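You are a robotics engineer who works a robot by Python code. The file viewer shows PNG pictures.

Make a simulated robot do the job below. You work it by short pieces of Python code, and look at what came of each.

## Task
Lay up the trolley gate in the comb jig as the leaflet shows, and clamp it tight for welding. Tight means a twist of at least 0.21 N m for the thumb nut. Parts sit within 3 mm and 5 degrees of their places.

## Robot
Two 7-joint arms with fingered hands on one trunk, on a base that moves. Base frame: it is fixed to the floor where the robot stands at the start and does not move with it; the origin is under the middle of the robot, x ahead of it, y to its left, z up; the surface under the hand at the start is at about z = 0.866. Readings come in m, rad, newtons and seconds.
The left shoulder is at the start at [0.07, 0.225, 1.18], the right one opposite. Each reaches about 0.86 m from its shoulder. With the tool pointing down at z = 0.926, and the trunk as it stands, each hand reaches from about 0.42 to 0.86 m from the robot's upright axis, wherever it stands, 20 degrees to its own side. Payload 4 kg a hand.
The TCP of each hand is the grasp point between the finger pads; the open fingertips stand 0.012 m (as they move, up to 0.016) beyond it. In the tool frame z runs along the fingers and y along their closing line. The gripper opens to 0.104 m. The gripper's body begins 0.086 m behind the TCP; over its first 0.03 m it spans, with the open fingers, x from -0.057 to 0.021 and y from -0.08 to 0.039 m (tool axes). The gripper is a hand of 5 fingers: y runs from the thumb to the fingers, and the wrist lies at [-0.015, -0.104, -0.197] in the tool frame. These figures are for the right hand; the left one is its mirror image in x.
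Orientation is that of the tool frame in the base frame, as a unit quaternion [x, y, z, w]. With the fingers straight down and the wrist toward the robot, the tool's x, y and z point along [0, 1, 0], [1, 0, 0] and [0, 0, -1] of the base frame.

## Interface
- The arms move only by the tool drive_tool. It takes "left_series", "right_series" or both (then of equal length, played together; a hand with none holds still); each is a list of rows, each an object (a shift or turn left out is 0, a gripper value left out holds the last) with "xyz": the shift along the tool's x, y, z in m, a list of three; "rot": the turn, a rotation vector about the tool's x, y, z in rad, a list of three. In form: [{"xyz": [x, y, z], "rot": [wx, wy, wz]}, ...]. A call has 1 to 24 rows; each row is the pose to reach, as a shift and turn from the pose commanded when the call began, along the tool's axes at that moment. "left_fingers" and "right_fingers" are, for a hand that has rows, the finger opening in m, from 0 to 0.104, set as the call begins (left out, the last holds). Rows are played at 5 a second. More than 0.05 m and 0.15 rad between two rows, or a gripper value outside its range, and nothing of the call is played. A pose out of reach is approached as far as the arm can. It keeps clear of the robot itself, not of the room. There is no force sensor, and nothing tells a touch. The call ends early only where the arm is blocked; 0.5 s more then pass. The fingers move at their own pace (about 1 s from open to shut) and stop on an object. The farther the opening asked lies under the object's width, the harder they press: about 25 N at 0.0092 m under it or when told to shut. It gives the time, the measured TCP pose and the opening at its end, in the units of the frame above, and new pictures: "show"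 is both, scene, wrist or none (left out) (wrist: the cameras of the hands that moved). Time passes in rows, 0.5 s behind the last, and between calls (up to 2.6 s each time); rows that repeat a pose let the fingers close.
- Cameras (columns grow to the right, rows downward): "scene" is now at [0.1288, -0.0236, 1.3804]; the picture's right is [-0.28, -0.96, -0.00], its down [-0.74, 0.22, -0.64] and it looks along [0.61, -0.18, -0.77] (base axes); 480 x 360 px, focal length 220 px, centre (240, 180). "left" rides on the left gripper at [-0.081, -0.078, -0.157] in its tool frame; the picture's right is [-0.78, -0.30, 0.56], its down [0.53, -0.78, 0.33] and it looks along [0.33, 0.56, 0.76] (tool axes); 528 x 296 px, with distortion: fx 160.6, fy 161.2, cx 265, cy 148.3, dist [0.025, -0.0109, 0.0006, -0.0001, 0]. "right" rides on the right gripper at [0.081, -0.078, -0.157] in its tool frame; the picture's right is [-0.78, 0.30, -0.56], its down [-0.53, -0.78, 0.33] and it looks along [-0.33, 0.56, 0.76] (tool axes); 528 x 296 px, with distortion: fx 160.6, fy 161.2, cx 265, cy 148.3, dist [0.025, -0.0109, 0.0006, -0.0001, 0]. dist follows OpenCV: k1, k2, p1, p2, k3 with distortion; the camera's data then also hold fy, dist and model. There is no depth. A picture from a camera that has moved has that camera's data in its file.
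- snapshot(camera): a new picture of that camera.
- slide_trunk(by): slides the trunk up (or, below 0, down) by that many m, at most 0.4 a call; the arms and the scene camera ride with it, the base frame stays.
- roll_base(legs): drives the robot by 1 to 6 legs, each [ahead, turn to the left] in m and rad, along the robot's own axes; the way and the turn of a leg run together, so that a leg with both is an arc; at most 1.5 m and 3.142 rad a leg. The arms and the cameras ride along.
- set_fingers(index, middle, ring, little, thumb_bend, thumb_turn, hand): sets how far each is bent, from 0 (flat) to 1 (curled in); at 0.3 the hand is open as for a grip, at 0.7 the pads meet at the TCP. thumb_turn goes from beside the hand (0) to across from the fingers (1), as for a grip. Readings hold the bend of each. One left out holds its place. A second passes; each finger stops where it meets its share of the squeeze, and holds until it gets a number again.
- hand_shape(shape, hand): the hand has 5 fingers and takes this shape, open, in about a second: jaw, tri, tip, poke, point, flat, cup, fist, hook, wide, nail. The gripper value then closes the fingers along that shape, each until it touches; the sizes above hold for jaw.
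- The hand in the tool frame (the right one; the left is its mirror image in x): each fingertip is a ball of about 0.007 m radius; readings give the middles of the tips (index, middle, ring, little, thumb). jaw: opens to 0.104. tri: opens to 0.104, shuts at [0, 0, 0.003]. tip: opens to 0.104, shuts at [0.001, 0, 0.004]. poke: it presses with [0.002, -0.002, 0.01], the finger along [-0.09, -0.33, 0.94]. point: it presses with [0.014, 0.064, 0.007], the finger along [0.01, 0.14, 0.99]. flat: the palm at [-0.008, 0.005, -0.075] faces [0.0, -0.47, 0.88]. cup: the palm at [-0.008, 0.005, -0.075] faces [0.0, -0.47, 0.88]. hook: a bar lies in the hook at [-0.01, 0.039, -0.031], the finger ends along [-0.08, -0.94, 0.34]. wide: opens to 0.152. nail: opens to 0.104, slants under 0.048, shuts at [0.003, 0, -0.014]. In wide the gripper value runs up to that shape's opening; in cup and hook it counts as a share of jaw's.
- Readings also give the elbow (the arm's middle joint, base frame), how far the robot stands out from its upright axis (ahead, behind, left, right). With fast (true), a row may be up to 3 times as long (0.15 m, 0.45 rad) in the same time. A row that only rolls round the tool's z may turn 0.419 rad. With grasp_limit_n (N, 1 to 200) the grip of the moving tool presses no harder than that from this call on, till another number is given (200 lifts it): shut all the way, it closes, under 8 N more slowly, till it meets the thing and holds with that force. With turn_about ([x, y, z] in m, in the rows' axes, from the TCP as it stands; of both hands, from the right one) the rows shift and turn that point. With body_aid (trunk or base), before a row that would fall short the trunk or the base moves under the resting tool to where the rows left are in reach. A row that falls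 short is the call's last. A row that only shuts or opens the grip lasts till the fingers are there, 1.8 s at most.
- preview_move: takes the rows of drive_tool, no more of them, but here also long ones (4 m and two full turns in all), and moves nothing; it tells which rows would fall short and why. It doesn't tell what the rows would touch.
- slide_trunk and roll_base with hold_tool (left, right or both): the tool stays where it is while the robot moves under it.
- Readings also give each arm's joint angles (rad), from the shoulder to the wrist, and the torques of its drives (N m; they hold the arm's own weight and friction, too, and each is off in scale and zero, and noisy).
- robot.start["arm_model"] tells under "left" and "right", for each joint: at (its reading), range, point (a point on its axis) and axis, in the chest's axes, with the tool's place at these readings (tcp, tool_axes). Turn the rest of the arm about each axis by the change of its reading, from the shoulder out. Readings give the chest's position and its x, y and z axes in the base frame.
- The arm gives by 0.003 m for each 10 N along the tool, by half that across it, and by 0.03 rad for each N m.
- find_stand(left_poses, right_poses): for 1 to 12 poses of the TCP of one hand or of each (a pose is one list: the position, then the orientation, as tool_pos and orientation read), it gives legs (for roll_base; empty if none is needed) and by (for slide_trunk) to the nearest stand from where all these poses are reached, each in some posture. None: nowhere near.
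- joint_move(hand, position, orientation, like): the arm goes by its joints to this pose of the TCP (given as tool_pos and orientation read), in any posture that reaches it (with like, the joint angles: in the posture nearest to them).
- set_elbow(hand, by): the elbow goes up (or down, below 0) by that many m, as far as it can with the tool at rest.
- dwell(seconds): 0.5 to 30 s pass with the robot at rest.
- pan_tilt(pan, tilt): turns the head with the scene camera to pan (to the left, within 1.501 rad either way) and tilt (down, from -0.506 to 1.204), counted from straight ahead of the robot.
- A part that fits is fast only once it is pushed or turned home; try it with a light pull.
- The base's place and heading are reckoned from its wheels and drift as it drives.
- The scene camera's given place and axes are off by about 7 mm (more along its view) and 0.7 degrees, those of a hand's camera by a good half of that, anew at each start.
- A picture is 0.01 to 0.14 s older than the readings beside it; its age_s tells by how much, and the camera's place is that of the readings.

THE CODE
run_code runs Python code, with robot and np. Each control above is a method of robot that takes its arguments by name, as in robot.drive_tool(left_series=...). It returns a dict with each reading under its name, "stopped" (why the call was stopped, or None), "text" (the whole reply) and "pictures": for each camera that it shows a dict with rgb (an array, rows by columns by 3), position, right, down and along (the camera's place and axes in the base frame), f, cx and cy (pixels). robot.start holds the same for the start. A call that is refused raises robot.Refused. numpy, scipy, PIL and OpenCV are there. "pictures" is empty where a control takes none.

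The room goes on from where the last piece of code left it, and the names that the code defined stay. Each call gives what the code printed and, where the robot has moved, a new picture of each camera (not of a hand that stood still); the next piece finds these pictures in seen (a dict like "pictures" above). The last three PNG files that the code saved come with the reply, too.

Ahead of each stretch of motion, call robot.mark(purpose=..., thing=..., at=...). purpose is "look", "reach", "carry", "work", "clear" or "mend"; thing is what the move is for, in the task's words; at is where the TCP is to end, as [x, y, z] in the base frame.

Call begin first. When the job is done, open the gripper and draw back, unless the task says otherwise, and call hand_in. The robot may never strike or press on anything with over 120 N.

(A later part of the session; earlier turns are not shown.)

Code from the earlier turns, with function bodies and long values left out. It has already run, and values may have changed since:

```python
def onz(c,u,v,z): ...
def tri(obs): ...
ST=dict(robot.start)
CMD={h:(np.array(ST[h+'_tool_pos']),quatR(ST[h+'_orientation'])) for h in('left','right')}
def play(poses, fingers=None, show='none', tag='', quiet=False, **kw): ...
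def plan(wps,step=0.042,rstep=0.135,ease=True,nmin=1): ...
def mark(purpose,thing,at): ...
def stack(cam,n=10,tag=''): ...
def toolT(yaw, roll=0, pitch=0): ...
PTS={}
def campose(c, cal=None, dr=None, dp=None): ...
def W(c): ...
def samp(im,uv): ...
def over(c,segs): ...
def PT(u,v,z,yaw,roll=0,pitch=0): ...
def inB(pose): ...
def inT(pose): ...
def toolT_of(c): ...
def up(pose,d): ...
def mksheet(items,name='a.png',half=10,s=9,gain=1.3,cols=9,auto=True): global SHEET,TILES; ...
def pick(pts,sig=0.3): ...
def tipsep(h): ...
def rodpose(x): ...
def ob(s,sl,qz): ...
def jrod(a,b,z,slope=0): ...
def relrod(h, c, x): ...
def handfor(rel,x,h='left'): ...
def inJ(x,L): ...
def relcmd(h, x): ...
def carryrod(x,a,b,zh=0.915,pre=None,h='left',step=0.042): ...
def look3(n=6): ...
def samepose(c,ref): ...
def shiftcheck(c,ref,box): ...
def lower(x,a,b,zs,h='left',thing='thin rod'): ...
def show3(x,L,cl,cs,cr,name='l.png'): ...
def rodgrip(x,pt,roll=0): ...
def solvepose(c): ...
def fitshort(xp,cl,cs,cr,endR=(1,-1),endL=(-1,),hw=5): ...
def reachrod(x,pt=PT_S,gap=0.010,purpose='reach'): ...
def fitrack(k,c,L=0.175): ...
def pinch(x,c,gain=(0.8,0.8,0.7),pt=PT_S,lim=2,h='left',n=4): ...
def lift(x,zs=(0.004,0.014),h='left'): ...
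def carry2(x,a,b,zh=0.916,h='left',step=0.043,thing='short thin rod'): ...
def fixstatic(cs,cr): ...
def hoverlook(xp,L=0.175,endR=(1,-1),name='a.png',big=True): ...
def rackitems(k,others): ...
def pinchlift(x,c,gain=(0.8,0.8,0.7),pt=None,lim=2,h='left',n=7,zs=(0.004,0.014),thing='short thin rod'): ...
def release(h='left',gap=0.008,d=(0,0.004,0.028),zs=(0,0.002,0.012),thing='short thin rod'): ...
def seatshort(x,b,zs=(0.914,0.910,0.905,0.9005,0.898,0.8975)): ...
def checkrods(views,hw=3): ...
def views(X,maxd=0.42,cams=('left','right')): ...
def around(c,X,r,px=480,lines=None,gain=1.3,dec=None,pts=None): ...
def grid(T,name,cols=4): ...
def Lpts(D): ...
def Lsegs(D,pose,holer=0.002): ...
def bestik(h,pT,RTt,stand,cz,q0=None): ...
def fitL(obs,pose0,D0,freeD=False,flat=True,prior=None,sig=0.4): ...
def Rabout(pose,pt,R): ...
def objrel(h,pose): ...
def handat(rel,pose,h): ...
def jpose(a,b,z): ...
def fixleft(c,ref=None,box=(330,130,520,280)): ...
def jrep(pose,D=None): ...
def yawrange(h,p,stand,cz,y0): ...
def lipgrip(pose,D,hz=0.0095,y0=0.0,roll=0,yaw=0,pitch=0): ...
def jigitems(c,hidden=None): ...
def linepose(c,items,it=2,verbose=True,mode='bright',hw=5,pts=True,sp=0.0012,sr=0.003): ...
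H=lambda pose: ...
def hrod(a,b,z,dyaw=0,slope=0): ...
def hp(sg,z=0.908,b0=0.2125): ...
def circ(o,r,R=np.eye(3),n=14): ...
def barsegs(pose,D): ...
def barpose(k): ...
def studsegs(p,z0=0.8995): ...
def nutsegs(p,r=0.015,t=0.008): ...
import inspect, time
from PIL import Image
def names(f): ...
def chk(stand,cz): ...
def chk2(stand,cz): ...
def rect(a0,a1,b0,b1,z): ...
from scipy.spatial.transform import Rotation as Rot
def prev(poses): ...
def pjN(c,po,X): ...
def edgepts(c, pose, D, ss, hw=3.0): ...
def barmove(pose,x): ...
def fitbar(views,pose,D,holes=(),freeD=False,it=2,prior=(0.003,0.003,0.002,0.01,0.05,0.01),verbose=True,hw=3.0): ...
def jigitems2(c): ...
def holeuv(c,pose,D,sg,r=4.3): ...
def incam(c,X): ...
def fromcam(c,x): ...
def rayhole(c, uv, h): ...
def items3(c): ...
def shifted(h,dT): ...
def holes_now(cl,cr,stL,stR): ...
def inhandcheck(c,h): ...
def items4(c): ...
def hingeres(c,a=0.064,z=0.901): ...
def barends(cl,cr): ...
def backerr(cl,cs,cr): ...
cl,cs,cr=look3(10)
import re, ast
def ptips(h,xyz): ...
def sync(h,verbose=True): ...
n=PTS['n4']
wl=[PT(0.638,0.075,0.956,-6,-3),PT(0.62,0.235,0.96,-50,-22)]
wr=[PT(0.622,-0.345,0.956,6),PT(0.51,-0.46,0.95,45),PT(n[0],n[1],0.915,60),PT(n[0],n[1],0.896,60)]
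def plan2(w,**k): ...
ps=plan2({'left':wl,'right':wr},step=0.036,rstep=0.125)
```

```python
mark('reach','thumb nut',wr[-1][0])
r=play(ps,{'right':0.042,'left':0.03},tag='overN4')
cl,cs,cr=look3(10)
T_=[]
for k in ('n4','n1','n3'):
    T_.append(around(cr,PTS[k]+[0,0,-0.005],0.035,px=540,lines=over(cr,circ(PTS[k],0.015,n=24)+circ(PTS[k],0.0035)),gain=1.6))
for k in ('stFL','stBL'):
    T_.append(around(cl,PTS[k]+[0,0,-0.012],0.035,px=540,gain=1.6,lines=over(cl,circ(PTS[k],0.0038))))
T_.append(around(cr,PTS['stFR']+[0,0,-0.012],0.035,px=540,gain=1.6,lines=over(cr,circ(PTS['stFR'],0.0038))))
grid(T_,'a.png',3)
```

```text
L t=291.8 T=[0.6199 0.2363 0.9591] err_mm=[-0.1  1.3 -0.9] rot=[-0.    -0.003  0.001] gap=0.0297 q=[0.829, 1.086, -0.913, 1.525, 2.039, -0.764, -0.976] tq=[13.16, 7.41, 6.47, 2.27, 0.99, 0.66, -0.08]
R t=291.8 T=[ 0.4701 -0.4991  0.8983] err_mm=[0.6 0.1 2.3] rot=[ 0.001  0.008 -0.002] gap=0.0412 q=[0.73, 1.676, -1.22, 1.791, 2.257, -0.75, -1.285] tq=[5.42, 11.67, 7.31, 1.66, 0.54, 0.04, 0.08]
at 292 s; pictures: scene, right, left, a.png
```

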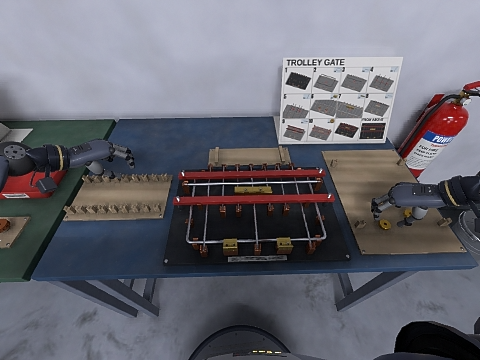

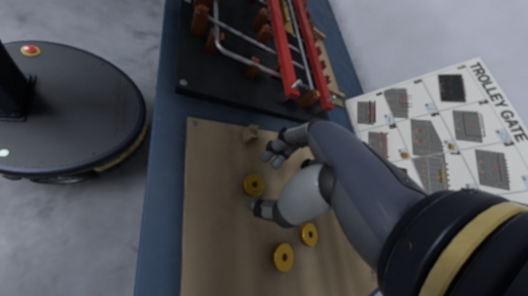

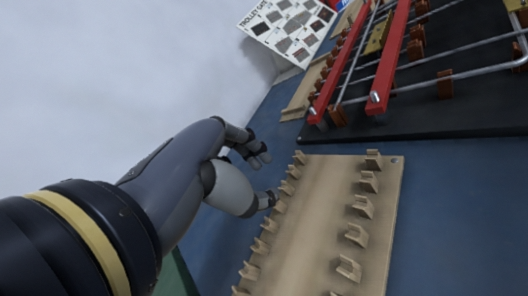

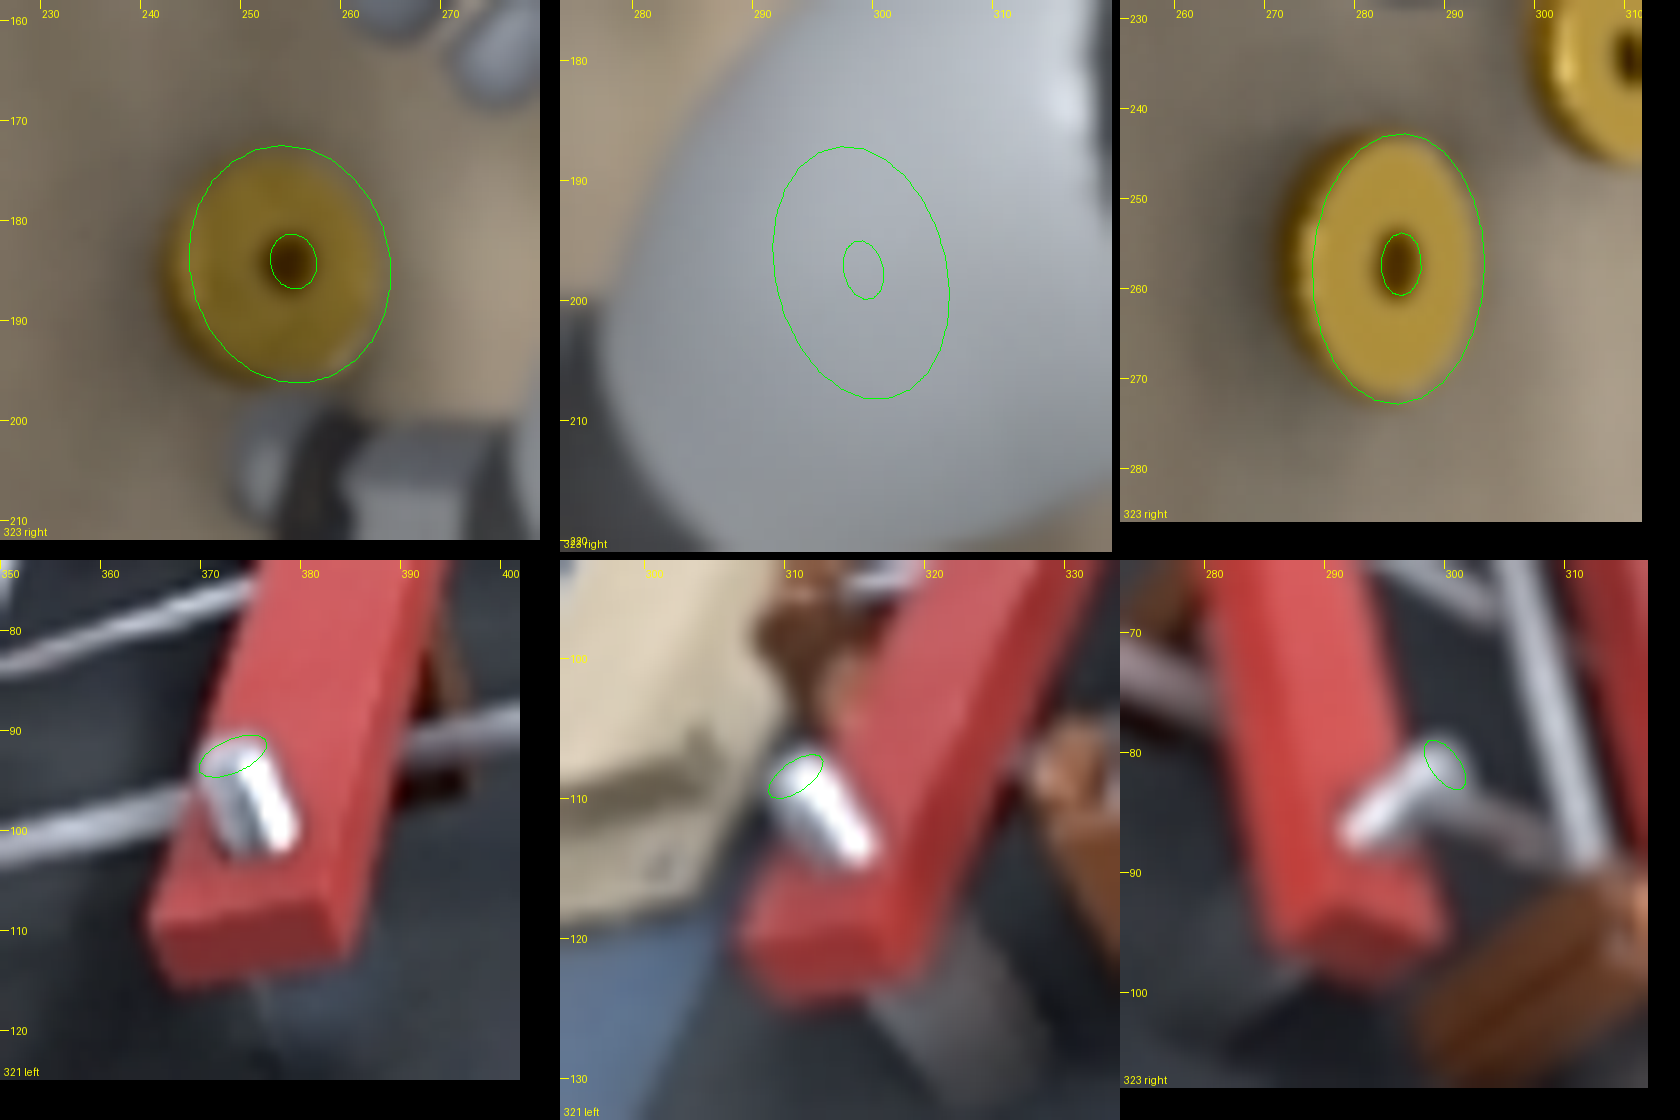

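```python
crN=cr; clO=cl
g=PT(n[0]-0.0003,n[1],0.8722,60)
r=play({'right':[up(g,0.011),up(g,0.002),g]},tag='downN')
r=play({'right':[g]*4},{'right':0.0},tag='closeN',grasp_limit_n=15)
print(tipsep('right'),np.round(np.array(ST['right_fingertips'])[[0,1,4]]*1000,1).tolist())
crG=stack('right',10)
T_=[around(crG,PTS['n4']+[0,0,-0.003],0.035,px=700,lines=over(crG,circ(PTS['n4'],0.015,n=24)+circ(PTS['n4'],0.0035)),gain=1.8)]
csG=stack('scene',6)
T_.append(around(csG,PTS['n4']+[0,0,0.003],0.05,px=700,gain=1.3))
grid(T_,'b.png',2)
mksheet([(crN,'trFL sFR n4 n3 n2 stFR stBR'),(crG,'trFL sFR n4 n3 n2 stFR stBR'),(clO,'stFL stBL rkFR rkBR sBL sFL brFL pinL')],name='a.png')
```

```text
R t=292.7 T=[ 0.4695 -0.499   0.8753] err_mm=[0.3 0.3 3.1] rot=[ 0.003  0.008 -0.002] gap=0.0412 q=[0.705, 1.641, -1.251, 1.756, 2.276, -0.709, -1.335] tq=[5.08, 11.1, 7.18, 1.7, 0.59, 0.07, 0.09]
R t=294.6 T=[ 0.4695 -0.4991  0.8754] err_mm=[0.3 0.2 3.2] rot=[ 0.001  0.004 -0.002] gap=0.0219 q=[0.705, 1.641, -1.251, 1.756, 2.274, -0.709, -1.335] tq=[5.64, 11.11, 7.4, 1.67, 0.53, -0.03, 0.09]
0.03685 [[8.0, 18.1, 4.6], [-9.6, 18.4, 3.9], [1.2, -18.6, 2.6]]
at 295 s; pictures: scene, right, b.png, a.png
```

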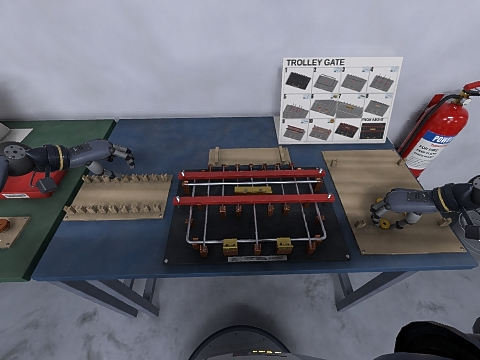

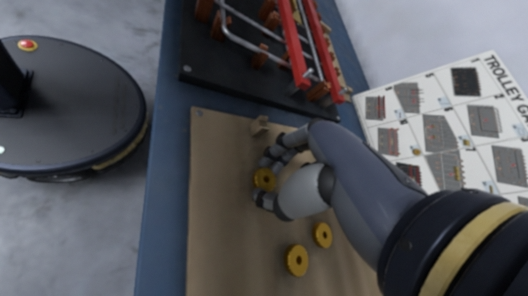

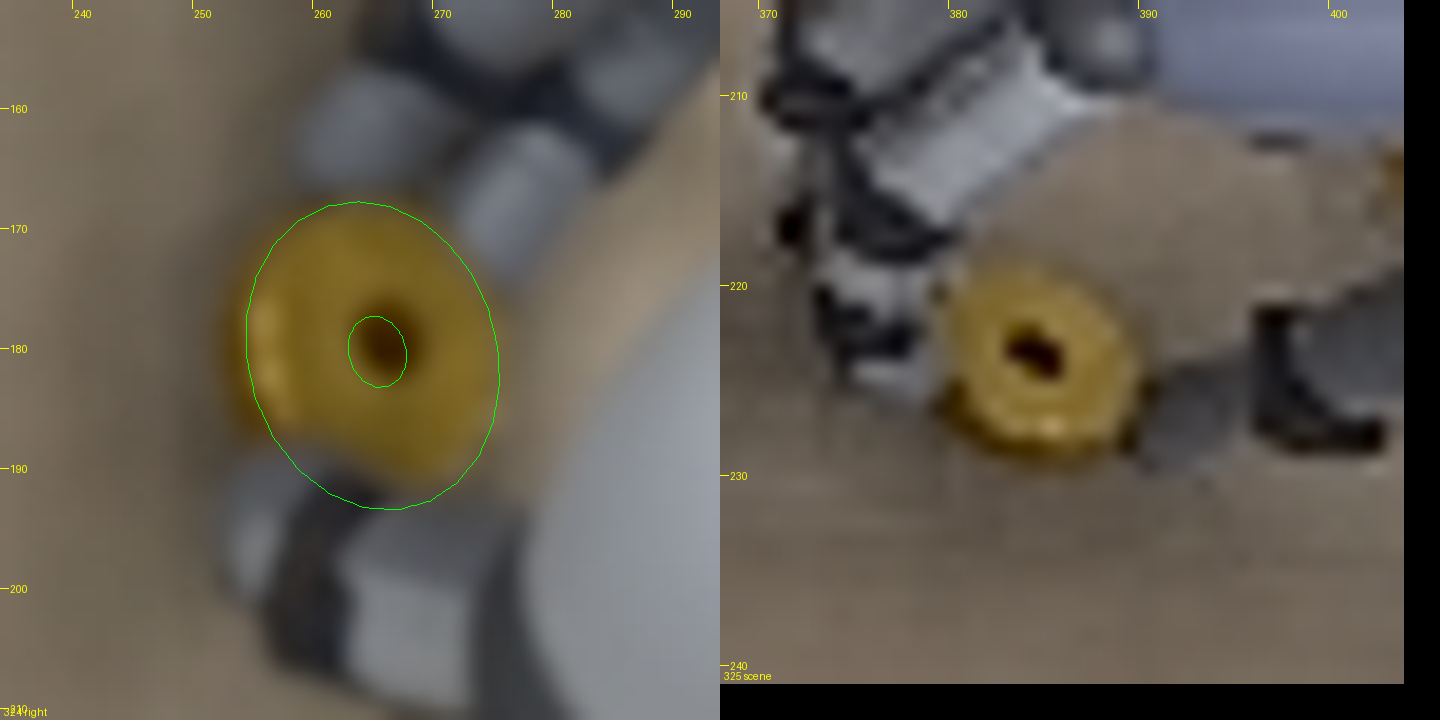

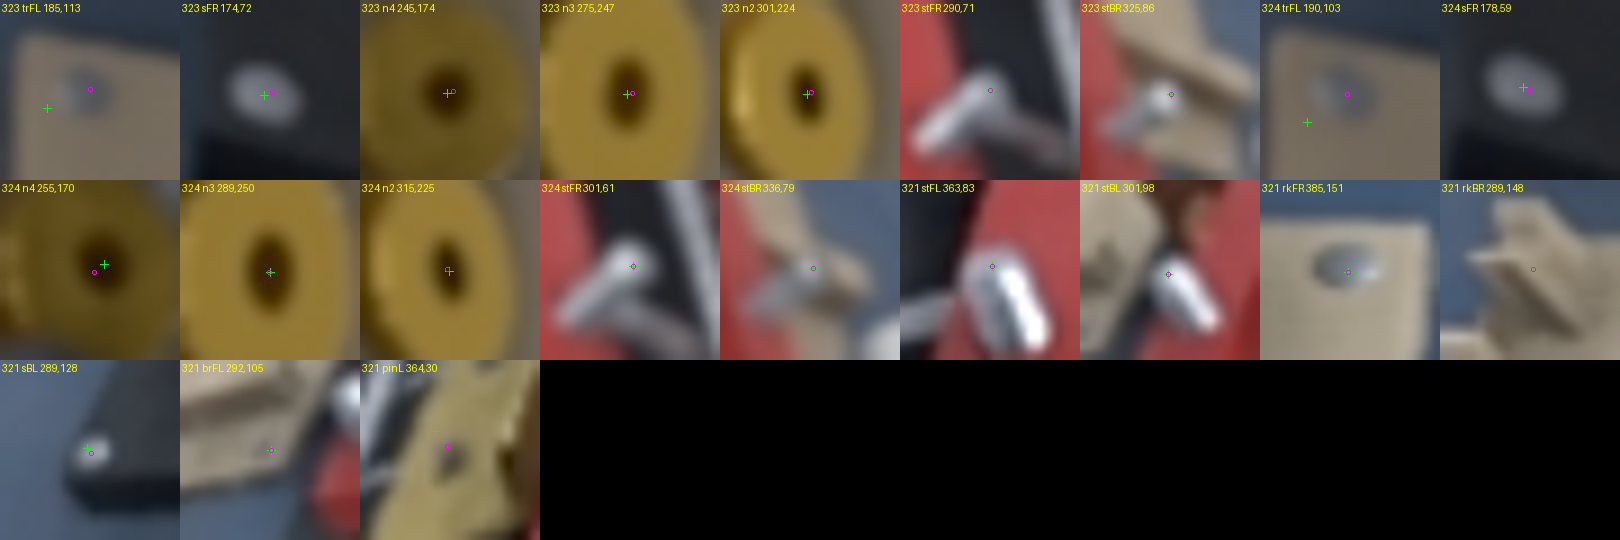

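```python
pick([(83,92),(264,95),(447,93),(627,94),(807,94),(987,88),(1165,96),(1344,93),(1523,87),(270,272),(449,271),(631,263),(992,265),(1171,272),(1347,266),(92,452),(270,451)])
solvepose(crN); solvepose(crG); solvepose(clO)
print(np.round(toolT_of(crG)[0],4))
def yel(c):
    im=c['rgb'].astype(float); return ((0.5*(im[...,0]+im[...,1])-im[...,2])/(im.sum(2)/3+8))[...,None]
def nuthole(c,X,r=4.5):
    uv=pjN(c,campose(c),X)[0]
    im=c['rgb'].astype(float); im=(0.4*im[...,0]+0.6*im[...,1])[...,None]
    for _ in range(6):
        q=np.arange(-r-1,r+1.01,0.25); gx,gy=np.meshgrid(q,q); rr=np.hypot(gx,gy)
        v=samp(im,np.stack([uv[0]+gx,uv[1]+gy],-1))[...,0]
        m=(rr>r-0.3)&(rr<r+0.5); A=np.c_[np.ones(m.sum()),gx[m],gy[m]]; co=np.linalg.lstsq(A,v[m],rcond=None)[0]
        bg=co[0]+co[1]*gx+co[2]*gy; lo=v[rr<r].min()
        w=np.clip((bg-v)/(bg-lo),0,1); w=np.clip((w-0.3)/0.3,0,1)*(rr<r)
        uv=uv+np.array([(w*gx).sum(),(w*gy).sum()])/w.sum()
    return uv,w.sum()*0.0625
hN=nuthole(crG,PTS['n4']); print(hN)
XN=onz(W(crG),*hN[0],0.8727); print(XN,XN-PTS['n4'])
p,R=toolT_of(crG); print('nut top centre in tool',np.round(R.T@(XN-p)*1000,1))
def nutlines(c,X,R=np.eye(3),r=0.0145,t=0.0065,rh=0.0036):
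    return over(c,circ(X,r,R,n=28)+circ(X-t*R[:,2],r,R,n=28)+circ(X,rh,R))
T_=[around(crG,XN+[0,0,-0.003],0.025,px=540,lines=nutlines(crG,XN),gain=1.8),around(crN,PTS['n4']+[0,0,-0.003],0.025,px=540,lines=nutlines(crN,PTS['n4']),gain=1.8),around(crG,PTS['n3']+[0,0,-0.003],0.025,px=540,lines=nutlines(crG,PTS['n3']),gain=1.5),
    around(crG,XN+[0,0,-0.003],0.025,px=540,gain=1.8),around(crG,PTS['n2']+[0,0,-0.003],0.025,px=540,gain=1.5),around(crG,PTS['n3']+[0,0,-0.003],0.025,px=540,gain=1.5)]
grid(T_,'a.png',3)
```

```text
323 dp [ 0.6  0.2  0.4  0.5 -0.7 -1.2] res [[-0.0, -0.0], [0.1, -0.1], [0.1, 0.0], [0.0, 0.1], [-0.0, -0.1], [-0.2, 0.4], [0.1, -0.1]]
324 dp [ 0.4  0.  -0.4  0.9  0.1 -1.5] res [[-0.1, -0.0], [0.1, 0.1], [-0.0, 0.2], [-0.1, -0.2], [0.1, -0.0]]
321 dp [-0.1  0.8  0.2  0.1  0.1 -0.8] res [[-0.0, -0.1], [-0.2, 0.0], [0.0, 0.2], [0.0, -0.0], [0.1, -0.2]]
[ 0.4696 -0.4989  0.8746]
(array([266.5016, 179.4225]), np.float64(26.438638063196002))
[ 0.4714 -0.4983  0.8727] [ 0.0019  0.0009 -0.0001]
nut top centre in tool [-1.3  1.4  1.9]
at 295 s; pictures: a.png
```

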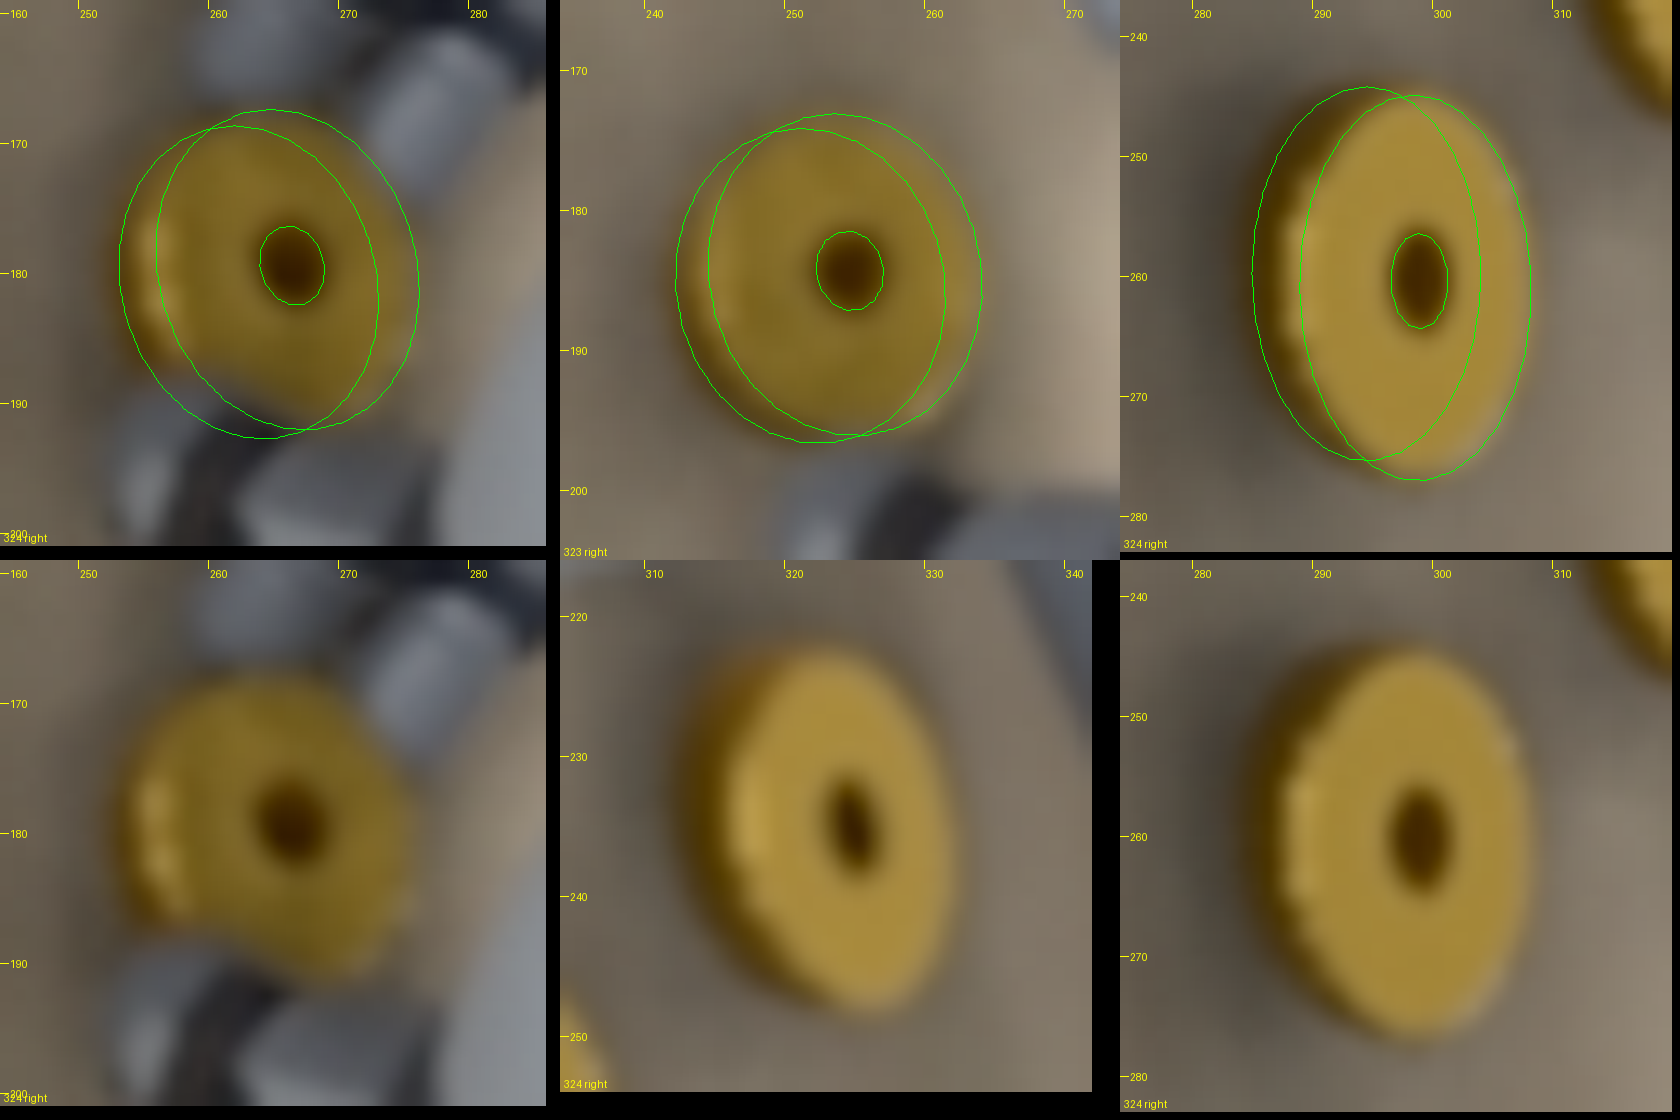

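```python
NIN=incam(crG,XN); NR=campose(crG)[1].T
mark('carry','thumb nut',PT(PTS['stFL'][0],PTS['stFL'][1],0.925,0)[0])
r=play({'right':[up(g,0.008),up(g,0.024)]},tag='liftN')
print(tipsep('right'),np.round(np.array(ST['right_fingertips'])[[0,1,4]]*1000,1).tolist())
cr=stack('right',10); cs=stack('scene',6)
X=fromcam(cr,NIN); print(nuthole(cr,X),hN)
T_=[around(cr,X+[0,0,-0.003],0.025,px=700,lines=nutlines(cr,X,r=0.015,t=0.0075),gain=1.8),around(cs,X,0.04,px=700,lines=nutlines(cs,X,r=0.015,t=0.0075),gain=1.3)]
grid(T_,'a.png',2)
```

```text
R t=295.6 T=[ 0.4683 -0.4979  0.8973] err_mm=[-0.9  1.4  1.1] rot=[ 0.001  0.004 -0.002] gap=0.0223 q=[0.723, 1.679, -1.218, 1.796, 2.26, -0.744, -1.286] tq=[4.74, 11.35, 7.3, 1.54, 0.68, 0.01, 0.08]
0.0364 [[8.9, 18.2, 4.7], [-9.6, 18.4, 3.9], [-0.3, -18.1, 3.3]]
(array([266.3324, 179.2138]), np.float64(26.65113811871865)) (array([266.5016, 179.4225]), np.float64(26.438638063196002))
at 296 s; pictures: scene, right, a.png
```

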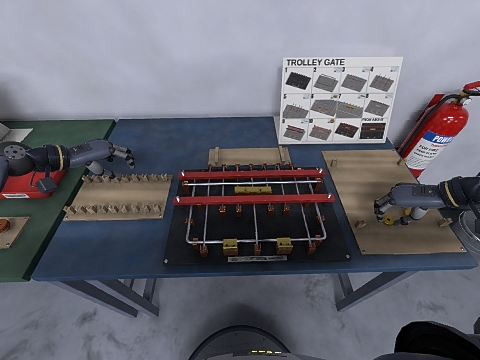

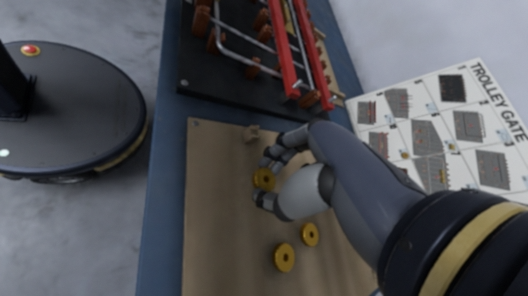

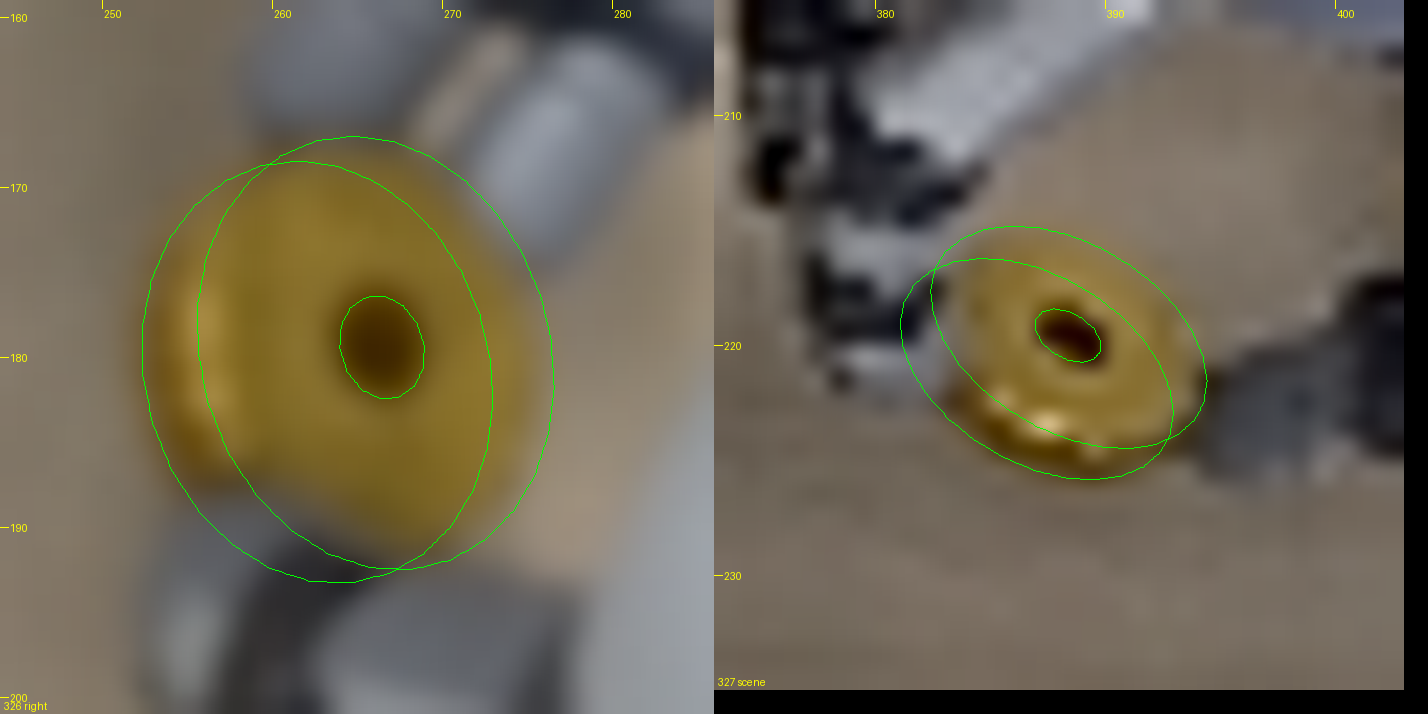

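```python
def nutpose(X,yaw,off):
    # TCP pose that puts the in-hand point off (tool axes) at X (table frame)
    R=toolT(yaw); return inB((np.array(X)-R@off,R))
p,R=toolT_of(crG); OFFN=R.T@(XN-p)+[0.0002,0.0002,0]; print(OFFN)
s=PTS['stFL']
Y0=140
w=[PT(0.472,-0.485,0.935,62),PT(0.482,-0.43,0.96,68),PT(0.525,0.01,0.962,128),nutpose([s[0]-0.002,s[1]-0.008,0.952],Y0-1,OFFN),nutpose([s[0],s[1],0.9445],Y0,OFFN)]
ps=plan({'right':w},step=0.042,rstep=0.12)
ps['right']=list(ps['right'])+[ps['right'][-1]]
for b in ps['right']: print(np.round(inT(b)[0],4))
prev(ps)
```

```text
[-0.0011  0.0016  0.0019]
[ 0.4707 -0.4914  0.9176]
[ 0.4757 -0.4644  0.9444]
[ 0.4823 -0.4268  0.96  ]
[ 0.4864 -0.3854  0.9602]
[ 0.4904 -0.3441  0.9604]
[ 0.4944 -0.3027  0.9606]
[ 0.4985 -0.2614  0.9608]
[ 0.5025 -0.22    0.961 ]
[ 0.5066 -0.1787  0.9611]
[ 0.5106 -0.1373  0.9613]
[ 0.5146 -0.096   0.9615]
[ 0.5187 -0.0547  0.9617]
[ 0.5227 -0.0133  0.9619]
[0.5297 0.0263 0.9598]
[0.5404 0.0636 0.9548]
[0.5444 0.0784 0.9464]
[0.5444 0.0784 0.9464]
every row is in reach
right fingertips at the last pose, as now bent (base frame): [[0.534, -0.031, 0.943], [0.547, -0.019, 0.943], [0.575, -0.028, 1.012], [0.585, -0.022, 1.017], [0.563, -0.055, 0.944]]
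at 296 s; pictures: scene
```

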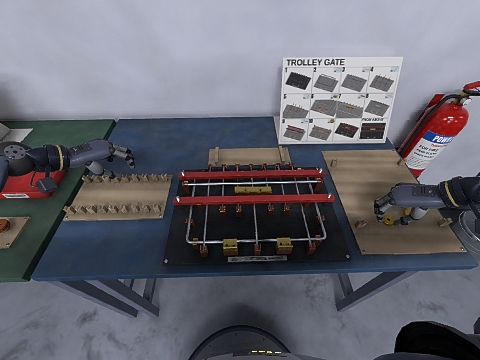

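```python
r=play(ps,tag='hoverFL')
print({k:v for k,v in ST.items() if 'allow' in k})
cl,cs,cr=look3(10)
X=fromcam(cr,NIN); print(nuthole(cr,X),hN, np.round((X-s)*1000,1))
T_=[around(c,s+[0,0,0.008],0.035,px=540,lines=nutlines(c,X,r=0.015,t=0.0075)+over(c,circ(s,0.004)),gain=1.6) for c in (cr,cl,cs)]
T_+=[around(c,s+[0,0,0.008],0.035,px=540,gain=1.6) for c in (cr,cl,cs)]
grid(T_,'b.png',3)
mksheet([(cl,'stFL stBL rkFR sBL brFL'),(cr,'sFL sBL stBL rkFR rkBR pinL pinR t1 t2 brFL')],name='a.png')
```

```text
R t=299.7 T=[0.547  0.0812 0.9476] err_mm=[2.6 2.8 1.2] rot=[0.002 0.001 0.   ] gap=0.0219 q=[1.321, -0.108, -1.354, 0.846, 1.868, -1.503, -1.459] tq=[18.83, -1.63, 6.12, 3.94, 0.68, -0.02, 0.11]
{"right joints allow a turn about the tool's z of": [3.316, -0.349], "left joints allow a turn about the tool's z of": [2.269, -0.349]}
(array([266.4718, 179.5434]), np.float64(24.210503104089454)) (array([266.5016, 179.4225]), np.float64(26.438638063196002)) [ 2.8  3.8 22.6]
at 300 s; pictures: scene, right, b.png, a.png
```

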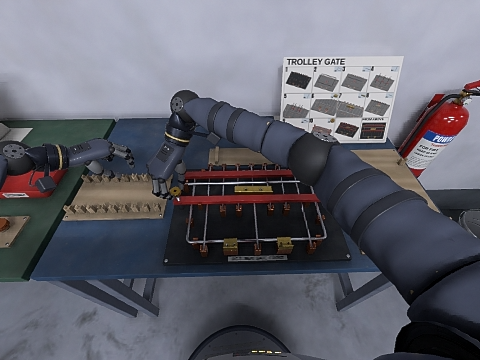

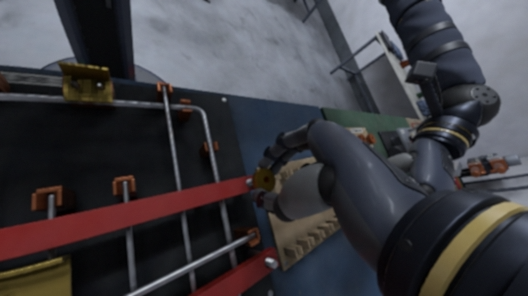

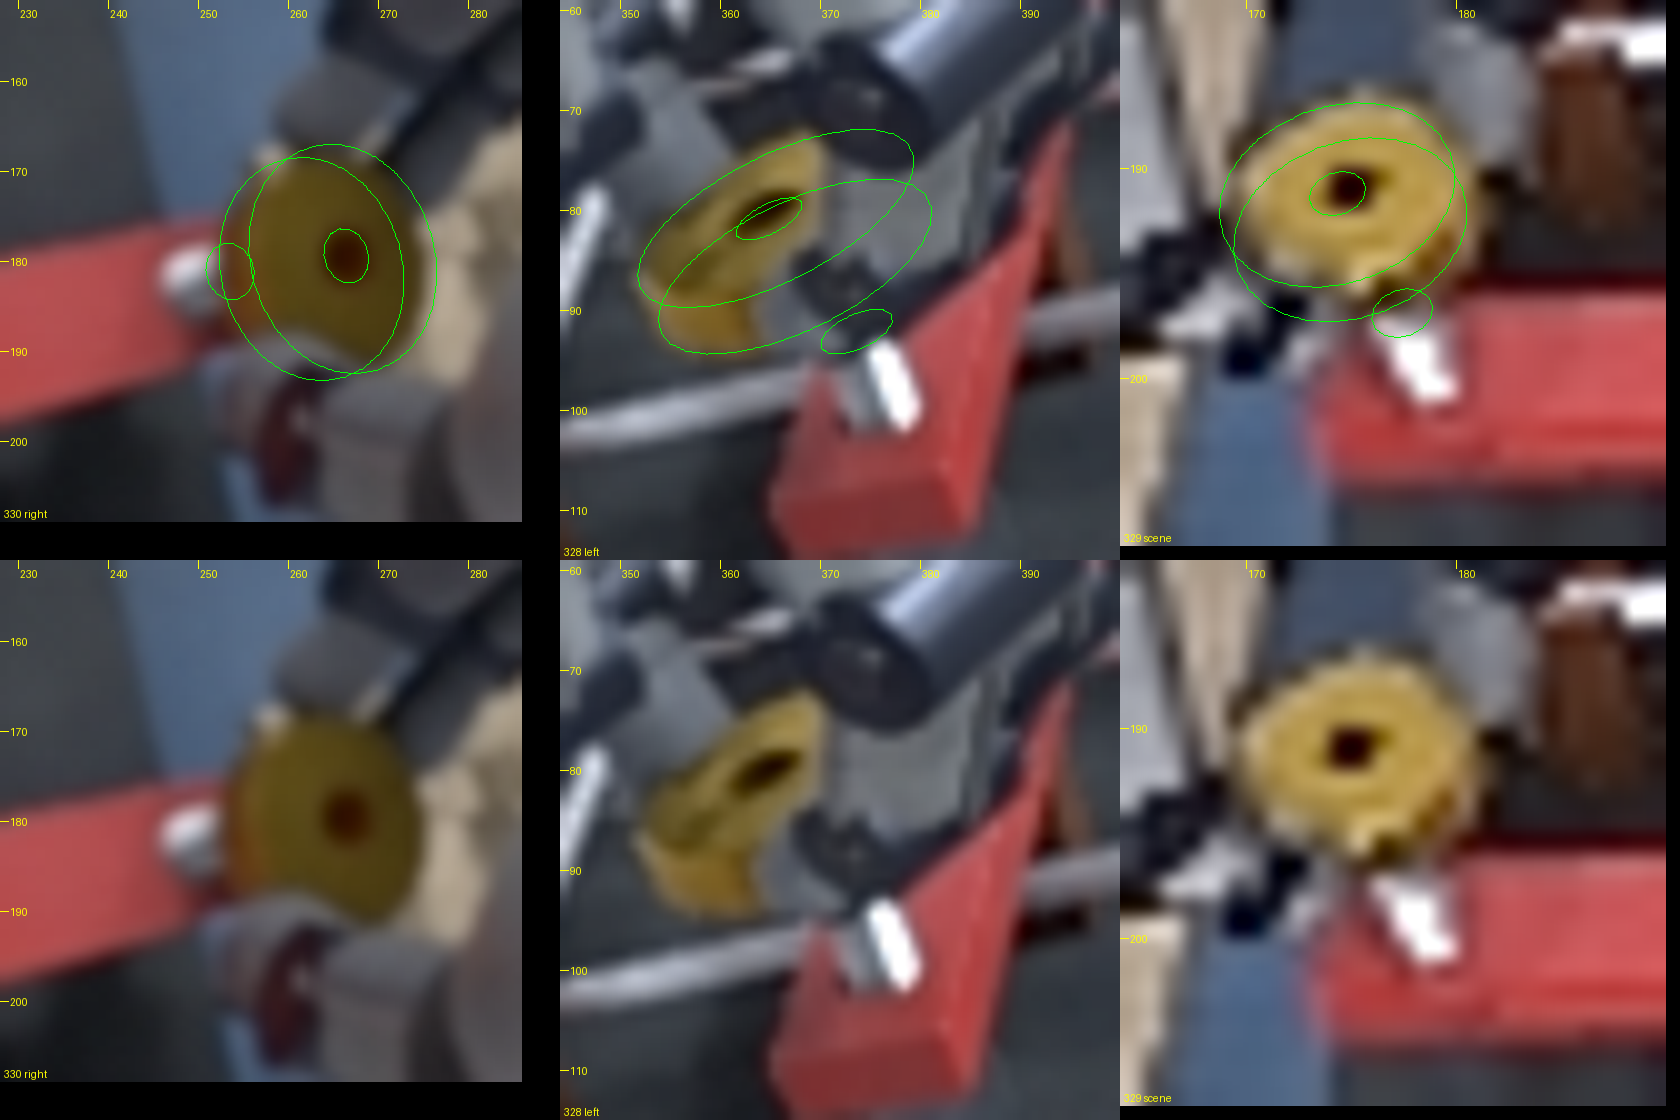

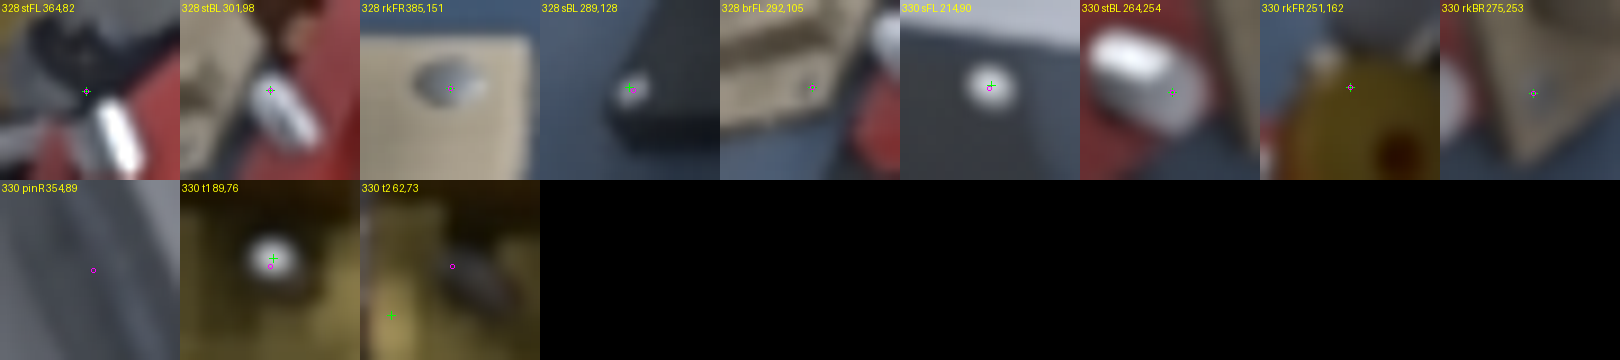

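```python
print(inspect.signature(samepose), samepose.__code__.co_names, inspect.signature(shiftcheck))
pick([(271,90),(448,84),(632,90),(991,87),(1183,100),(1538,93),(273,258)])
solvepose(cl); 
def items5(c):
    it=[]
    for b in (0.135,0): it.append((jrod(0,b,0.8962),0.29,0.002,[(-0.115,-0.04),(0.02,0.05)] if b else [(-0.115,-0.04)],[]))
    return it
linepose(cr,items5(cr))
print(campose(cl)[0]-campose(clO)[0])
mksheet([(cs,'sFL sFR rkFR n1 n2 n3 stFR trFR')],name='a.png')
X=fromcam(cr,NIN); print('in hand',np.round((X-s)*1000,1))
hr_=nuthole(cr,X)[0]; hl_=nuthole(cl,X,r=4.2)[0]; hs_=nuthole(cs,X,r=2.4)[0]; print(hr_,hl_,hs_)
print(tri([(W(cr),*hr_),(W(cl),*hl_)]),tri([(W(cr),*hr_),(W(cl),*hl_),(W(cs),*hs_)]), s)
```

```text
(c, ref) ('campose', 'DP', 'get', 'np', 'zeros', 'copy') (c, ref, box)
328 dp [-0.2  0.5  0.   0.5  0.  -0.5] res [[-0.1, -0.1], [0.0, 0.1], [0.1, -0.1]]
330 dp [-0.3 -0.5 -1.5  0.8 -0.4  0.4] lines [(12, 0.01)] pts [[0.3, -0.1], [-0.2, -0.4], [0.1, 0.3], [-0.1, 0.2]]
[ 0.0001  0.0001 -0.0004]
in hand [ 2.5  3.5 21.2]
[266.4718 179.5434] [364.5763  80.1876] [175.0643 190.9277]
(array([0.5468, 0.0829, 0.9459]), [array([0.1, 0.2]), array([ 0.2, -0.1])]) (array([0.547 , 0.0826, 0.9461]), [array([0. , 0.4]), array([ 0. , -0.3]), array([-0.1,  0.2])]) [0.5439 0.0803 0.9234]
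at 300 s; pictures: a.png
```

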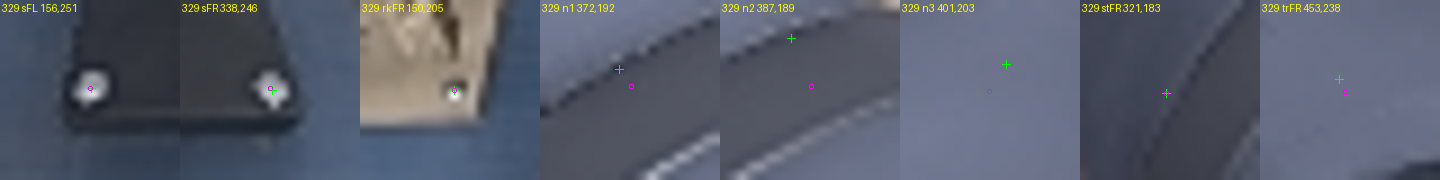

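```python
crFL=cr
t=shifted('right',[-0.0027,-0.0026,-0.0042])
r=play({'right':[t,t]},tag='hoverFL2')
def nutnow(st,n=8,name='b.png',X=None,inhand=True):
    cl,cs,cr=look3(n); s=PTS[st]
    samepose(cl,clO)
    if X is None: X=fromcam(cr,NIN)
    hr_=nuthole(cr,X)[0]; hl_=nuthole(cl,X,r=4.2)[0]; hs_=nuthole(cs,X,r=2.4)[0]
    print('uv',np.round(hr_,2),np.round(hl_,2),np.round(hs_,2))
    a=tri([(W(cr),*hr_),(W(cl),*hl_)]); b=tri([(W(cr),*hr_),(W(cl),*hl_),(W(cs),*hs_)])
    print('in hand',np.round((X-s)*1000,1),'r+l',np.round((a[0]-s)*1000,1),'all',np.round((b[0]-s)*1000,1),np.round(b[1],1).tolist())
    T_=[around(c,s+[0,0,0.004],0.032,px=540,lines=nutlines(c,b[0],r=0.015,t=0.0075)+over(c,circ(s,0.004)),gain=1.6) for c in (cr,cl,cs)]
    T_+=[around(c,s+[0,0,0.004],0.032,px=540,gain=1.6) for c in (cr,cl,cs)]
    grid(T_,name,3)
    return cl,cs,cr
cl,cs,cr=nutnow('stFL')
mksheet([(cr,'sFL stBL rkBR t1')],name='a.png')
```

```text
R t=300.3 T=[0.5435 0.0767 0.9444] err_mm=[1.8 0.8 2.2] rot=[-0.003 -0.002 -0.002] gap=0.0218 q=[1.319, -0.089, -1.384, 0.878, 1.885, -1.482, -1.454] tq=[17.8, -1.21, 6.86, 3.19, 0.97, -0.05, 0.17]
uv [266.48 179.67] [368.92  79.77] [176.79 193.08]
in hand [-0.7 -1.1 19.1] r+l [-0.3 -1.3 19.2] all [ 0.  -1.8 19.5] [[-0.1, 0.4], [-0.2, -0.3], [-0.1, 0.2]]
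at 300 s; pictures: scene, right, b.png, a.png
```

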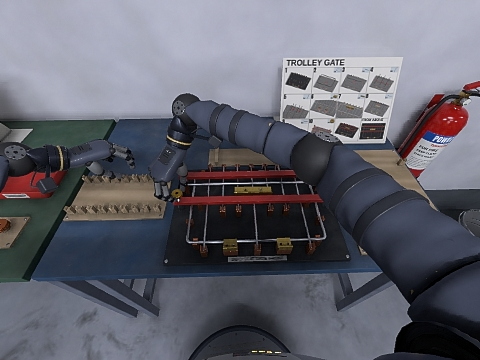

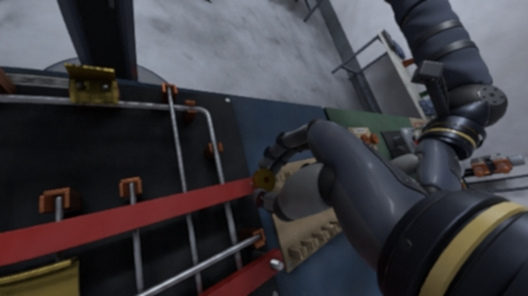

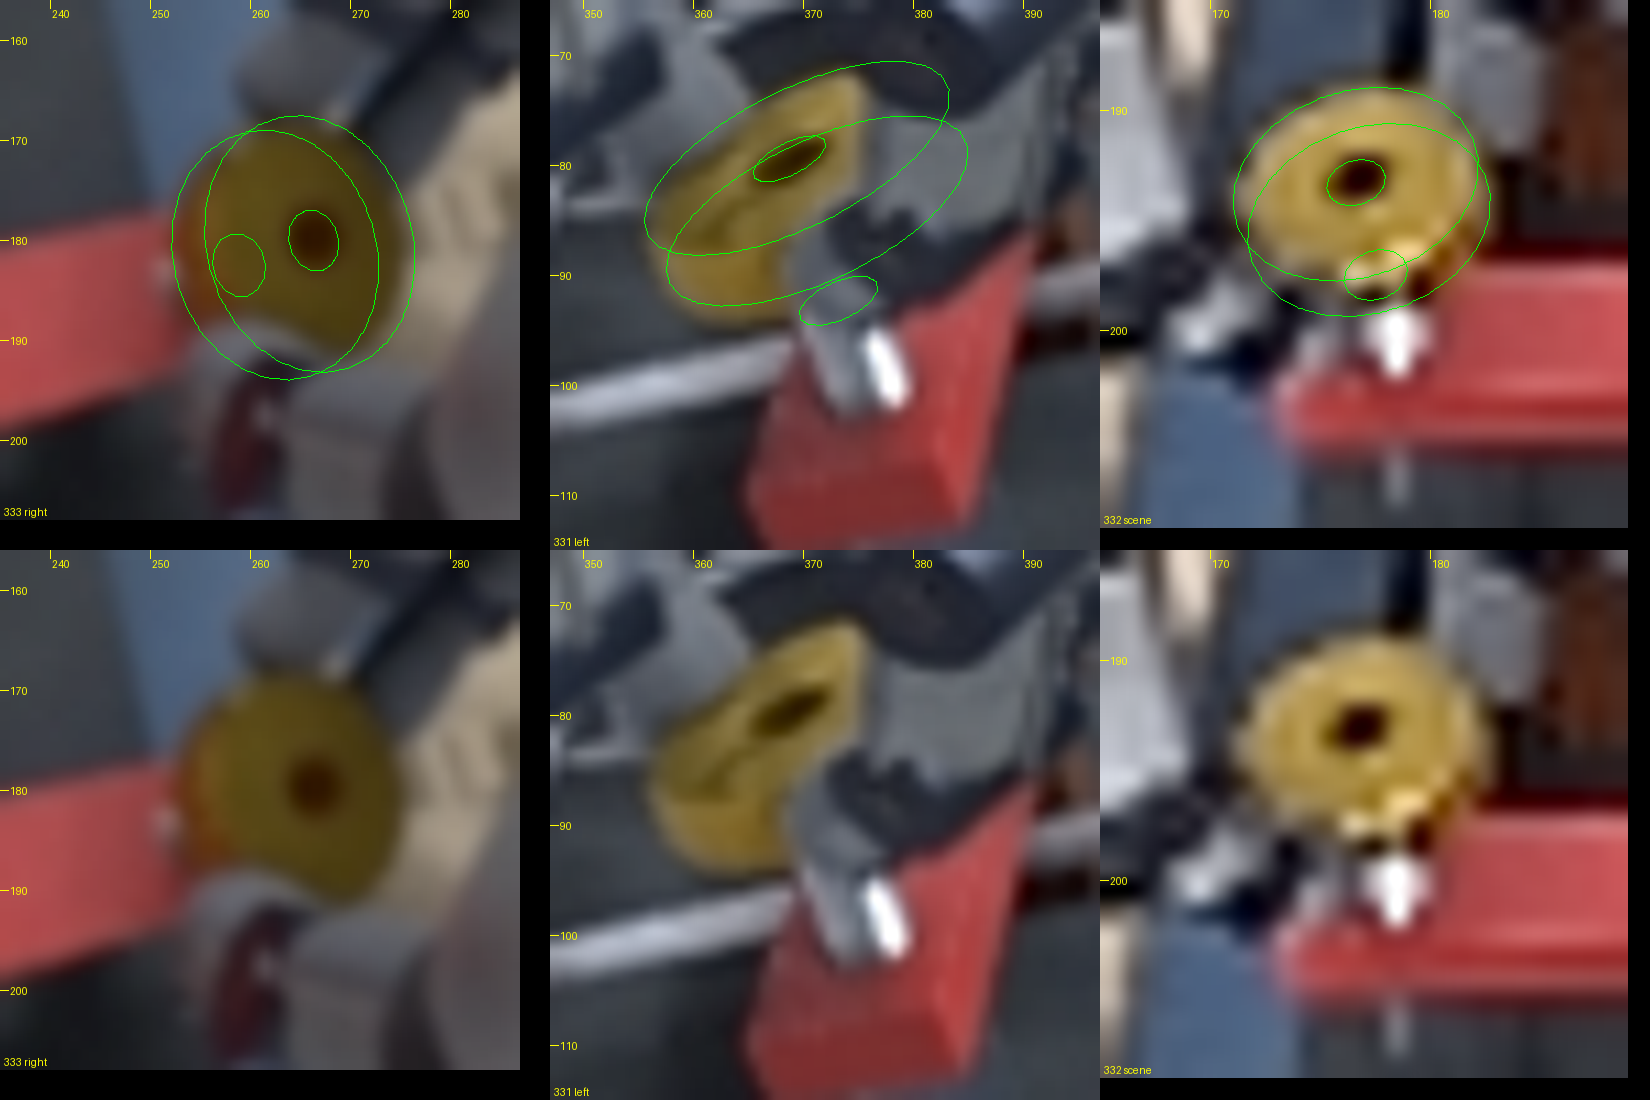

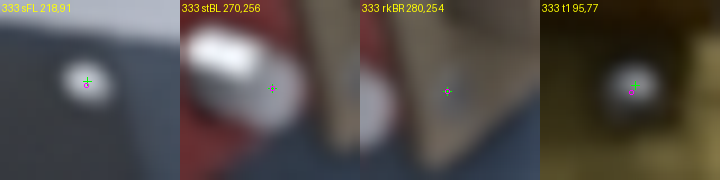

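```python
mark('work','thumb nut',PT(s[0],s[1],0.925,0)[0])
ps=[shifted('right',[0.0003,0.0011,z]) for z in (-0.002,-0.0035,-0.006,-0.008)]
r=play({'right':ps},tag='onFL')
cl,cs,cr=nutnow('stFL')
print(tipsep('right'),np.round(np.array(ST['right_fingertips'])[[0,1,4]]*1000,1).tolist())
```

```text
R t=301.9 T=[0.5434 0.078  0.9363] err_mm=[1.3 1.  2.1] rot=[-0.003  0.001 -0.002] gap=0.0222 q=[1.342, -0.086, -1.456, 0.873, 1.953, -1.443, -1.473] tq=[17.37, -0.2, 6.21, 3.48, 0.53, -0.35, 0.1]
uv [266.94 179.64] [370.95  84.72] [177.25 194.44]
in hand [-0.9 -0.2 10.9] r+l [-0.5 -0.4 12. ] all [-0.3 -1.1 12. ] [[-0.4, 0.3], [-0.2, -0.3], [-0.2, 0.1]]
0.037750000000000006 [[7.5, 17.6, 3.3], [-8.4, 18.9, 4.3], [0.0, -19.5, 3.1]]
at 302 s; pictures: scene, right, b.png
```

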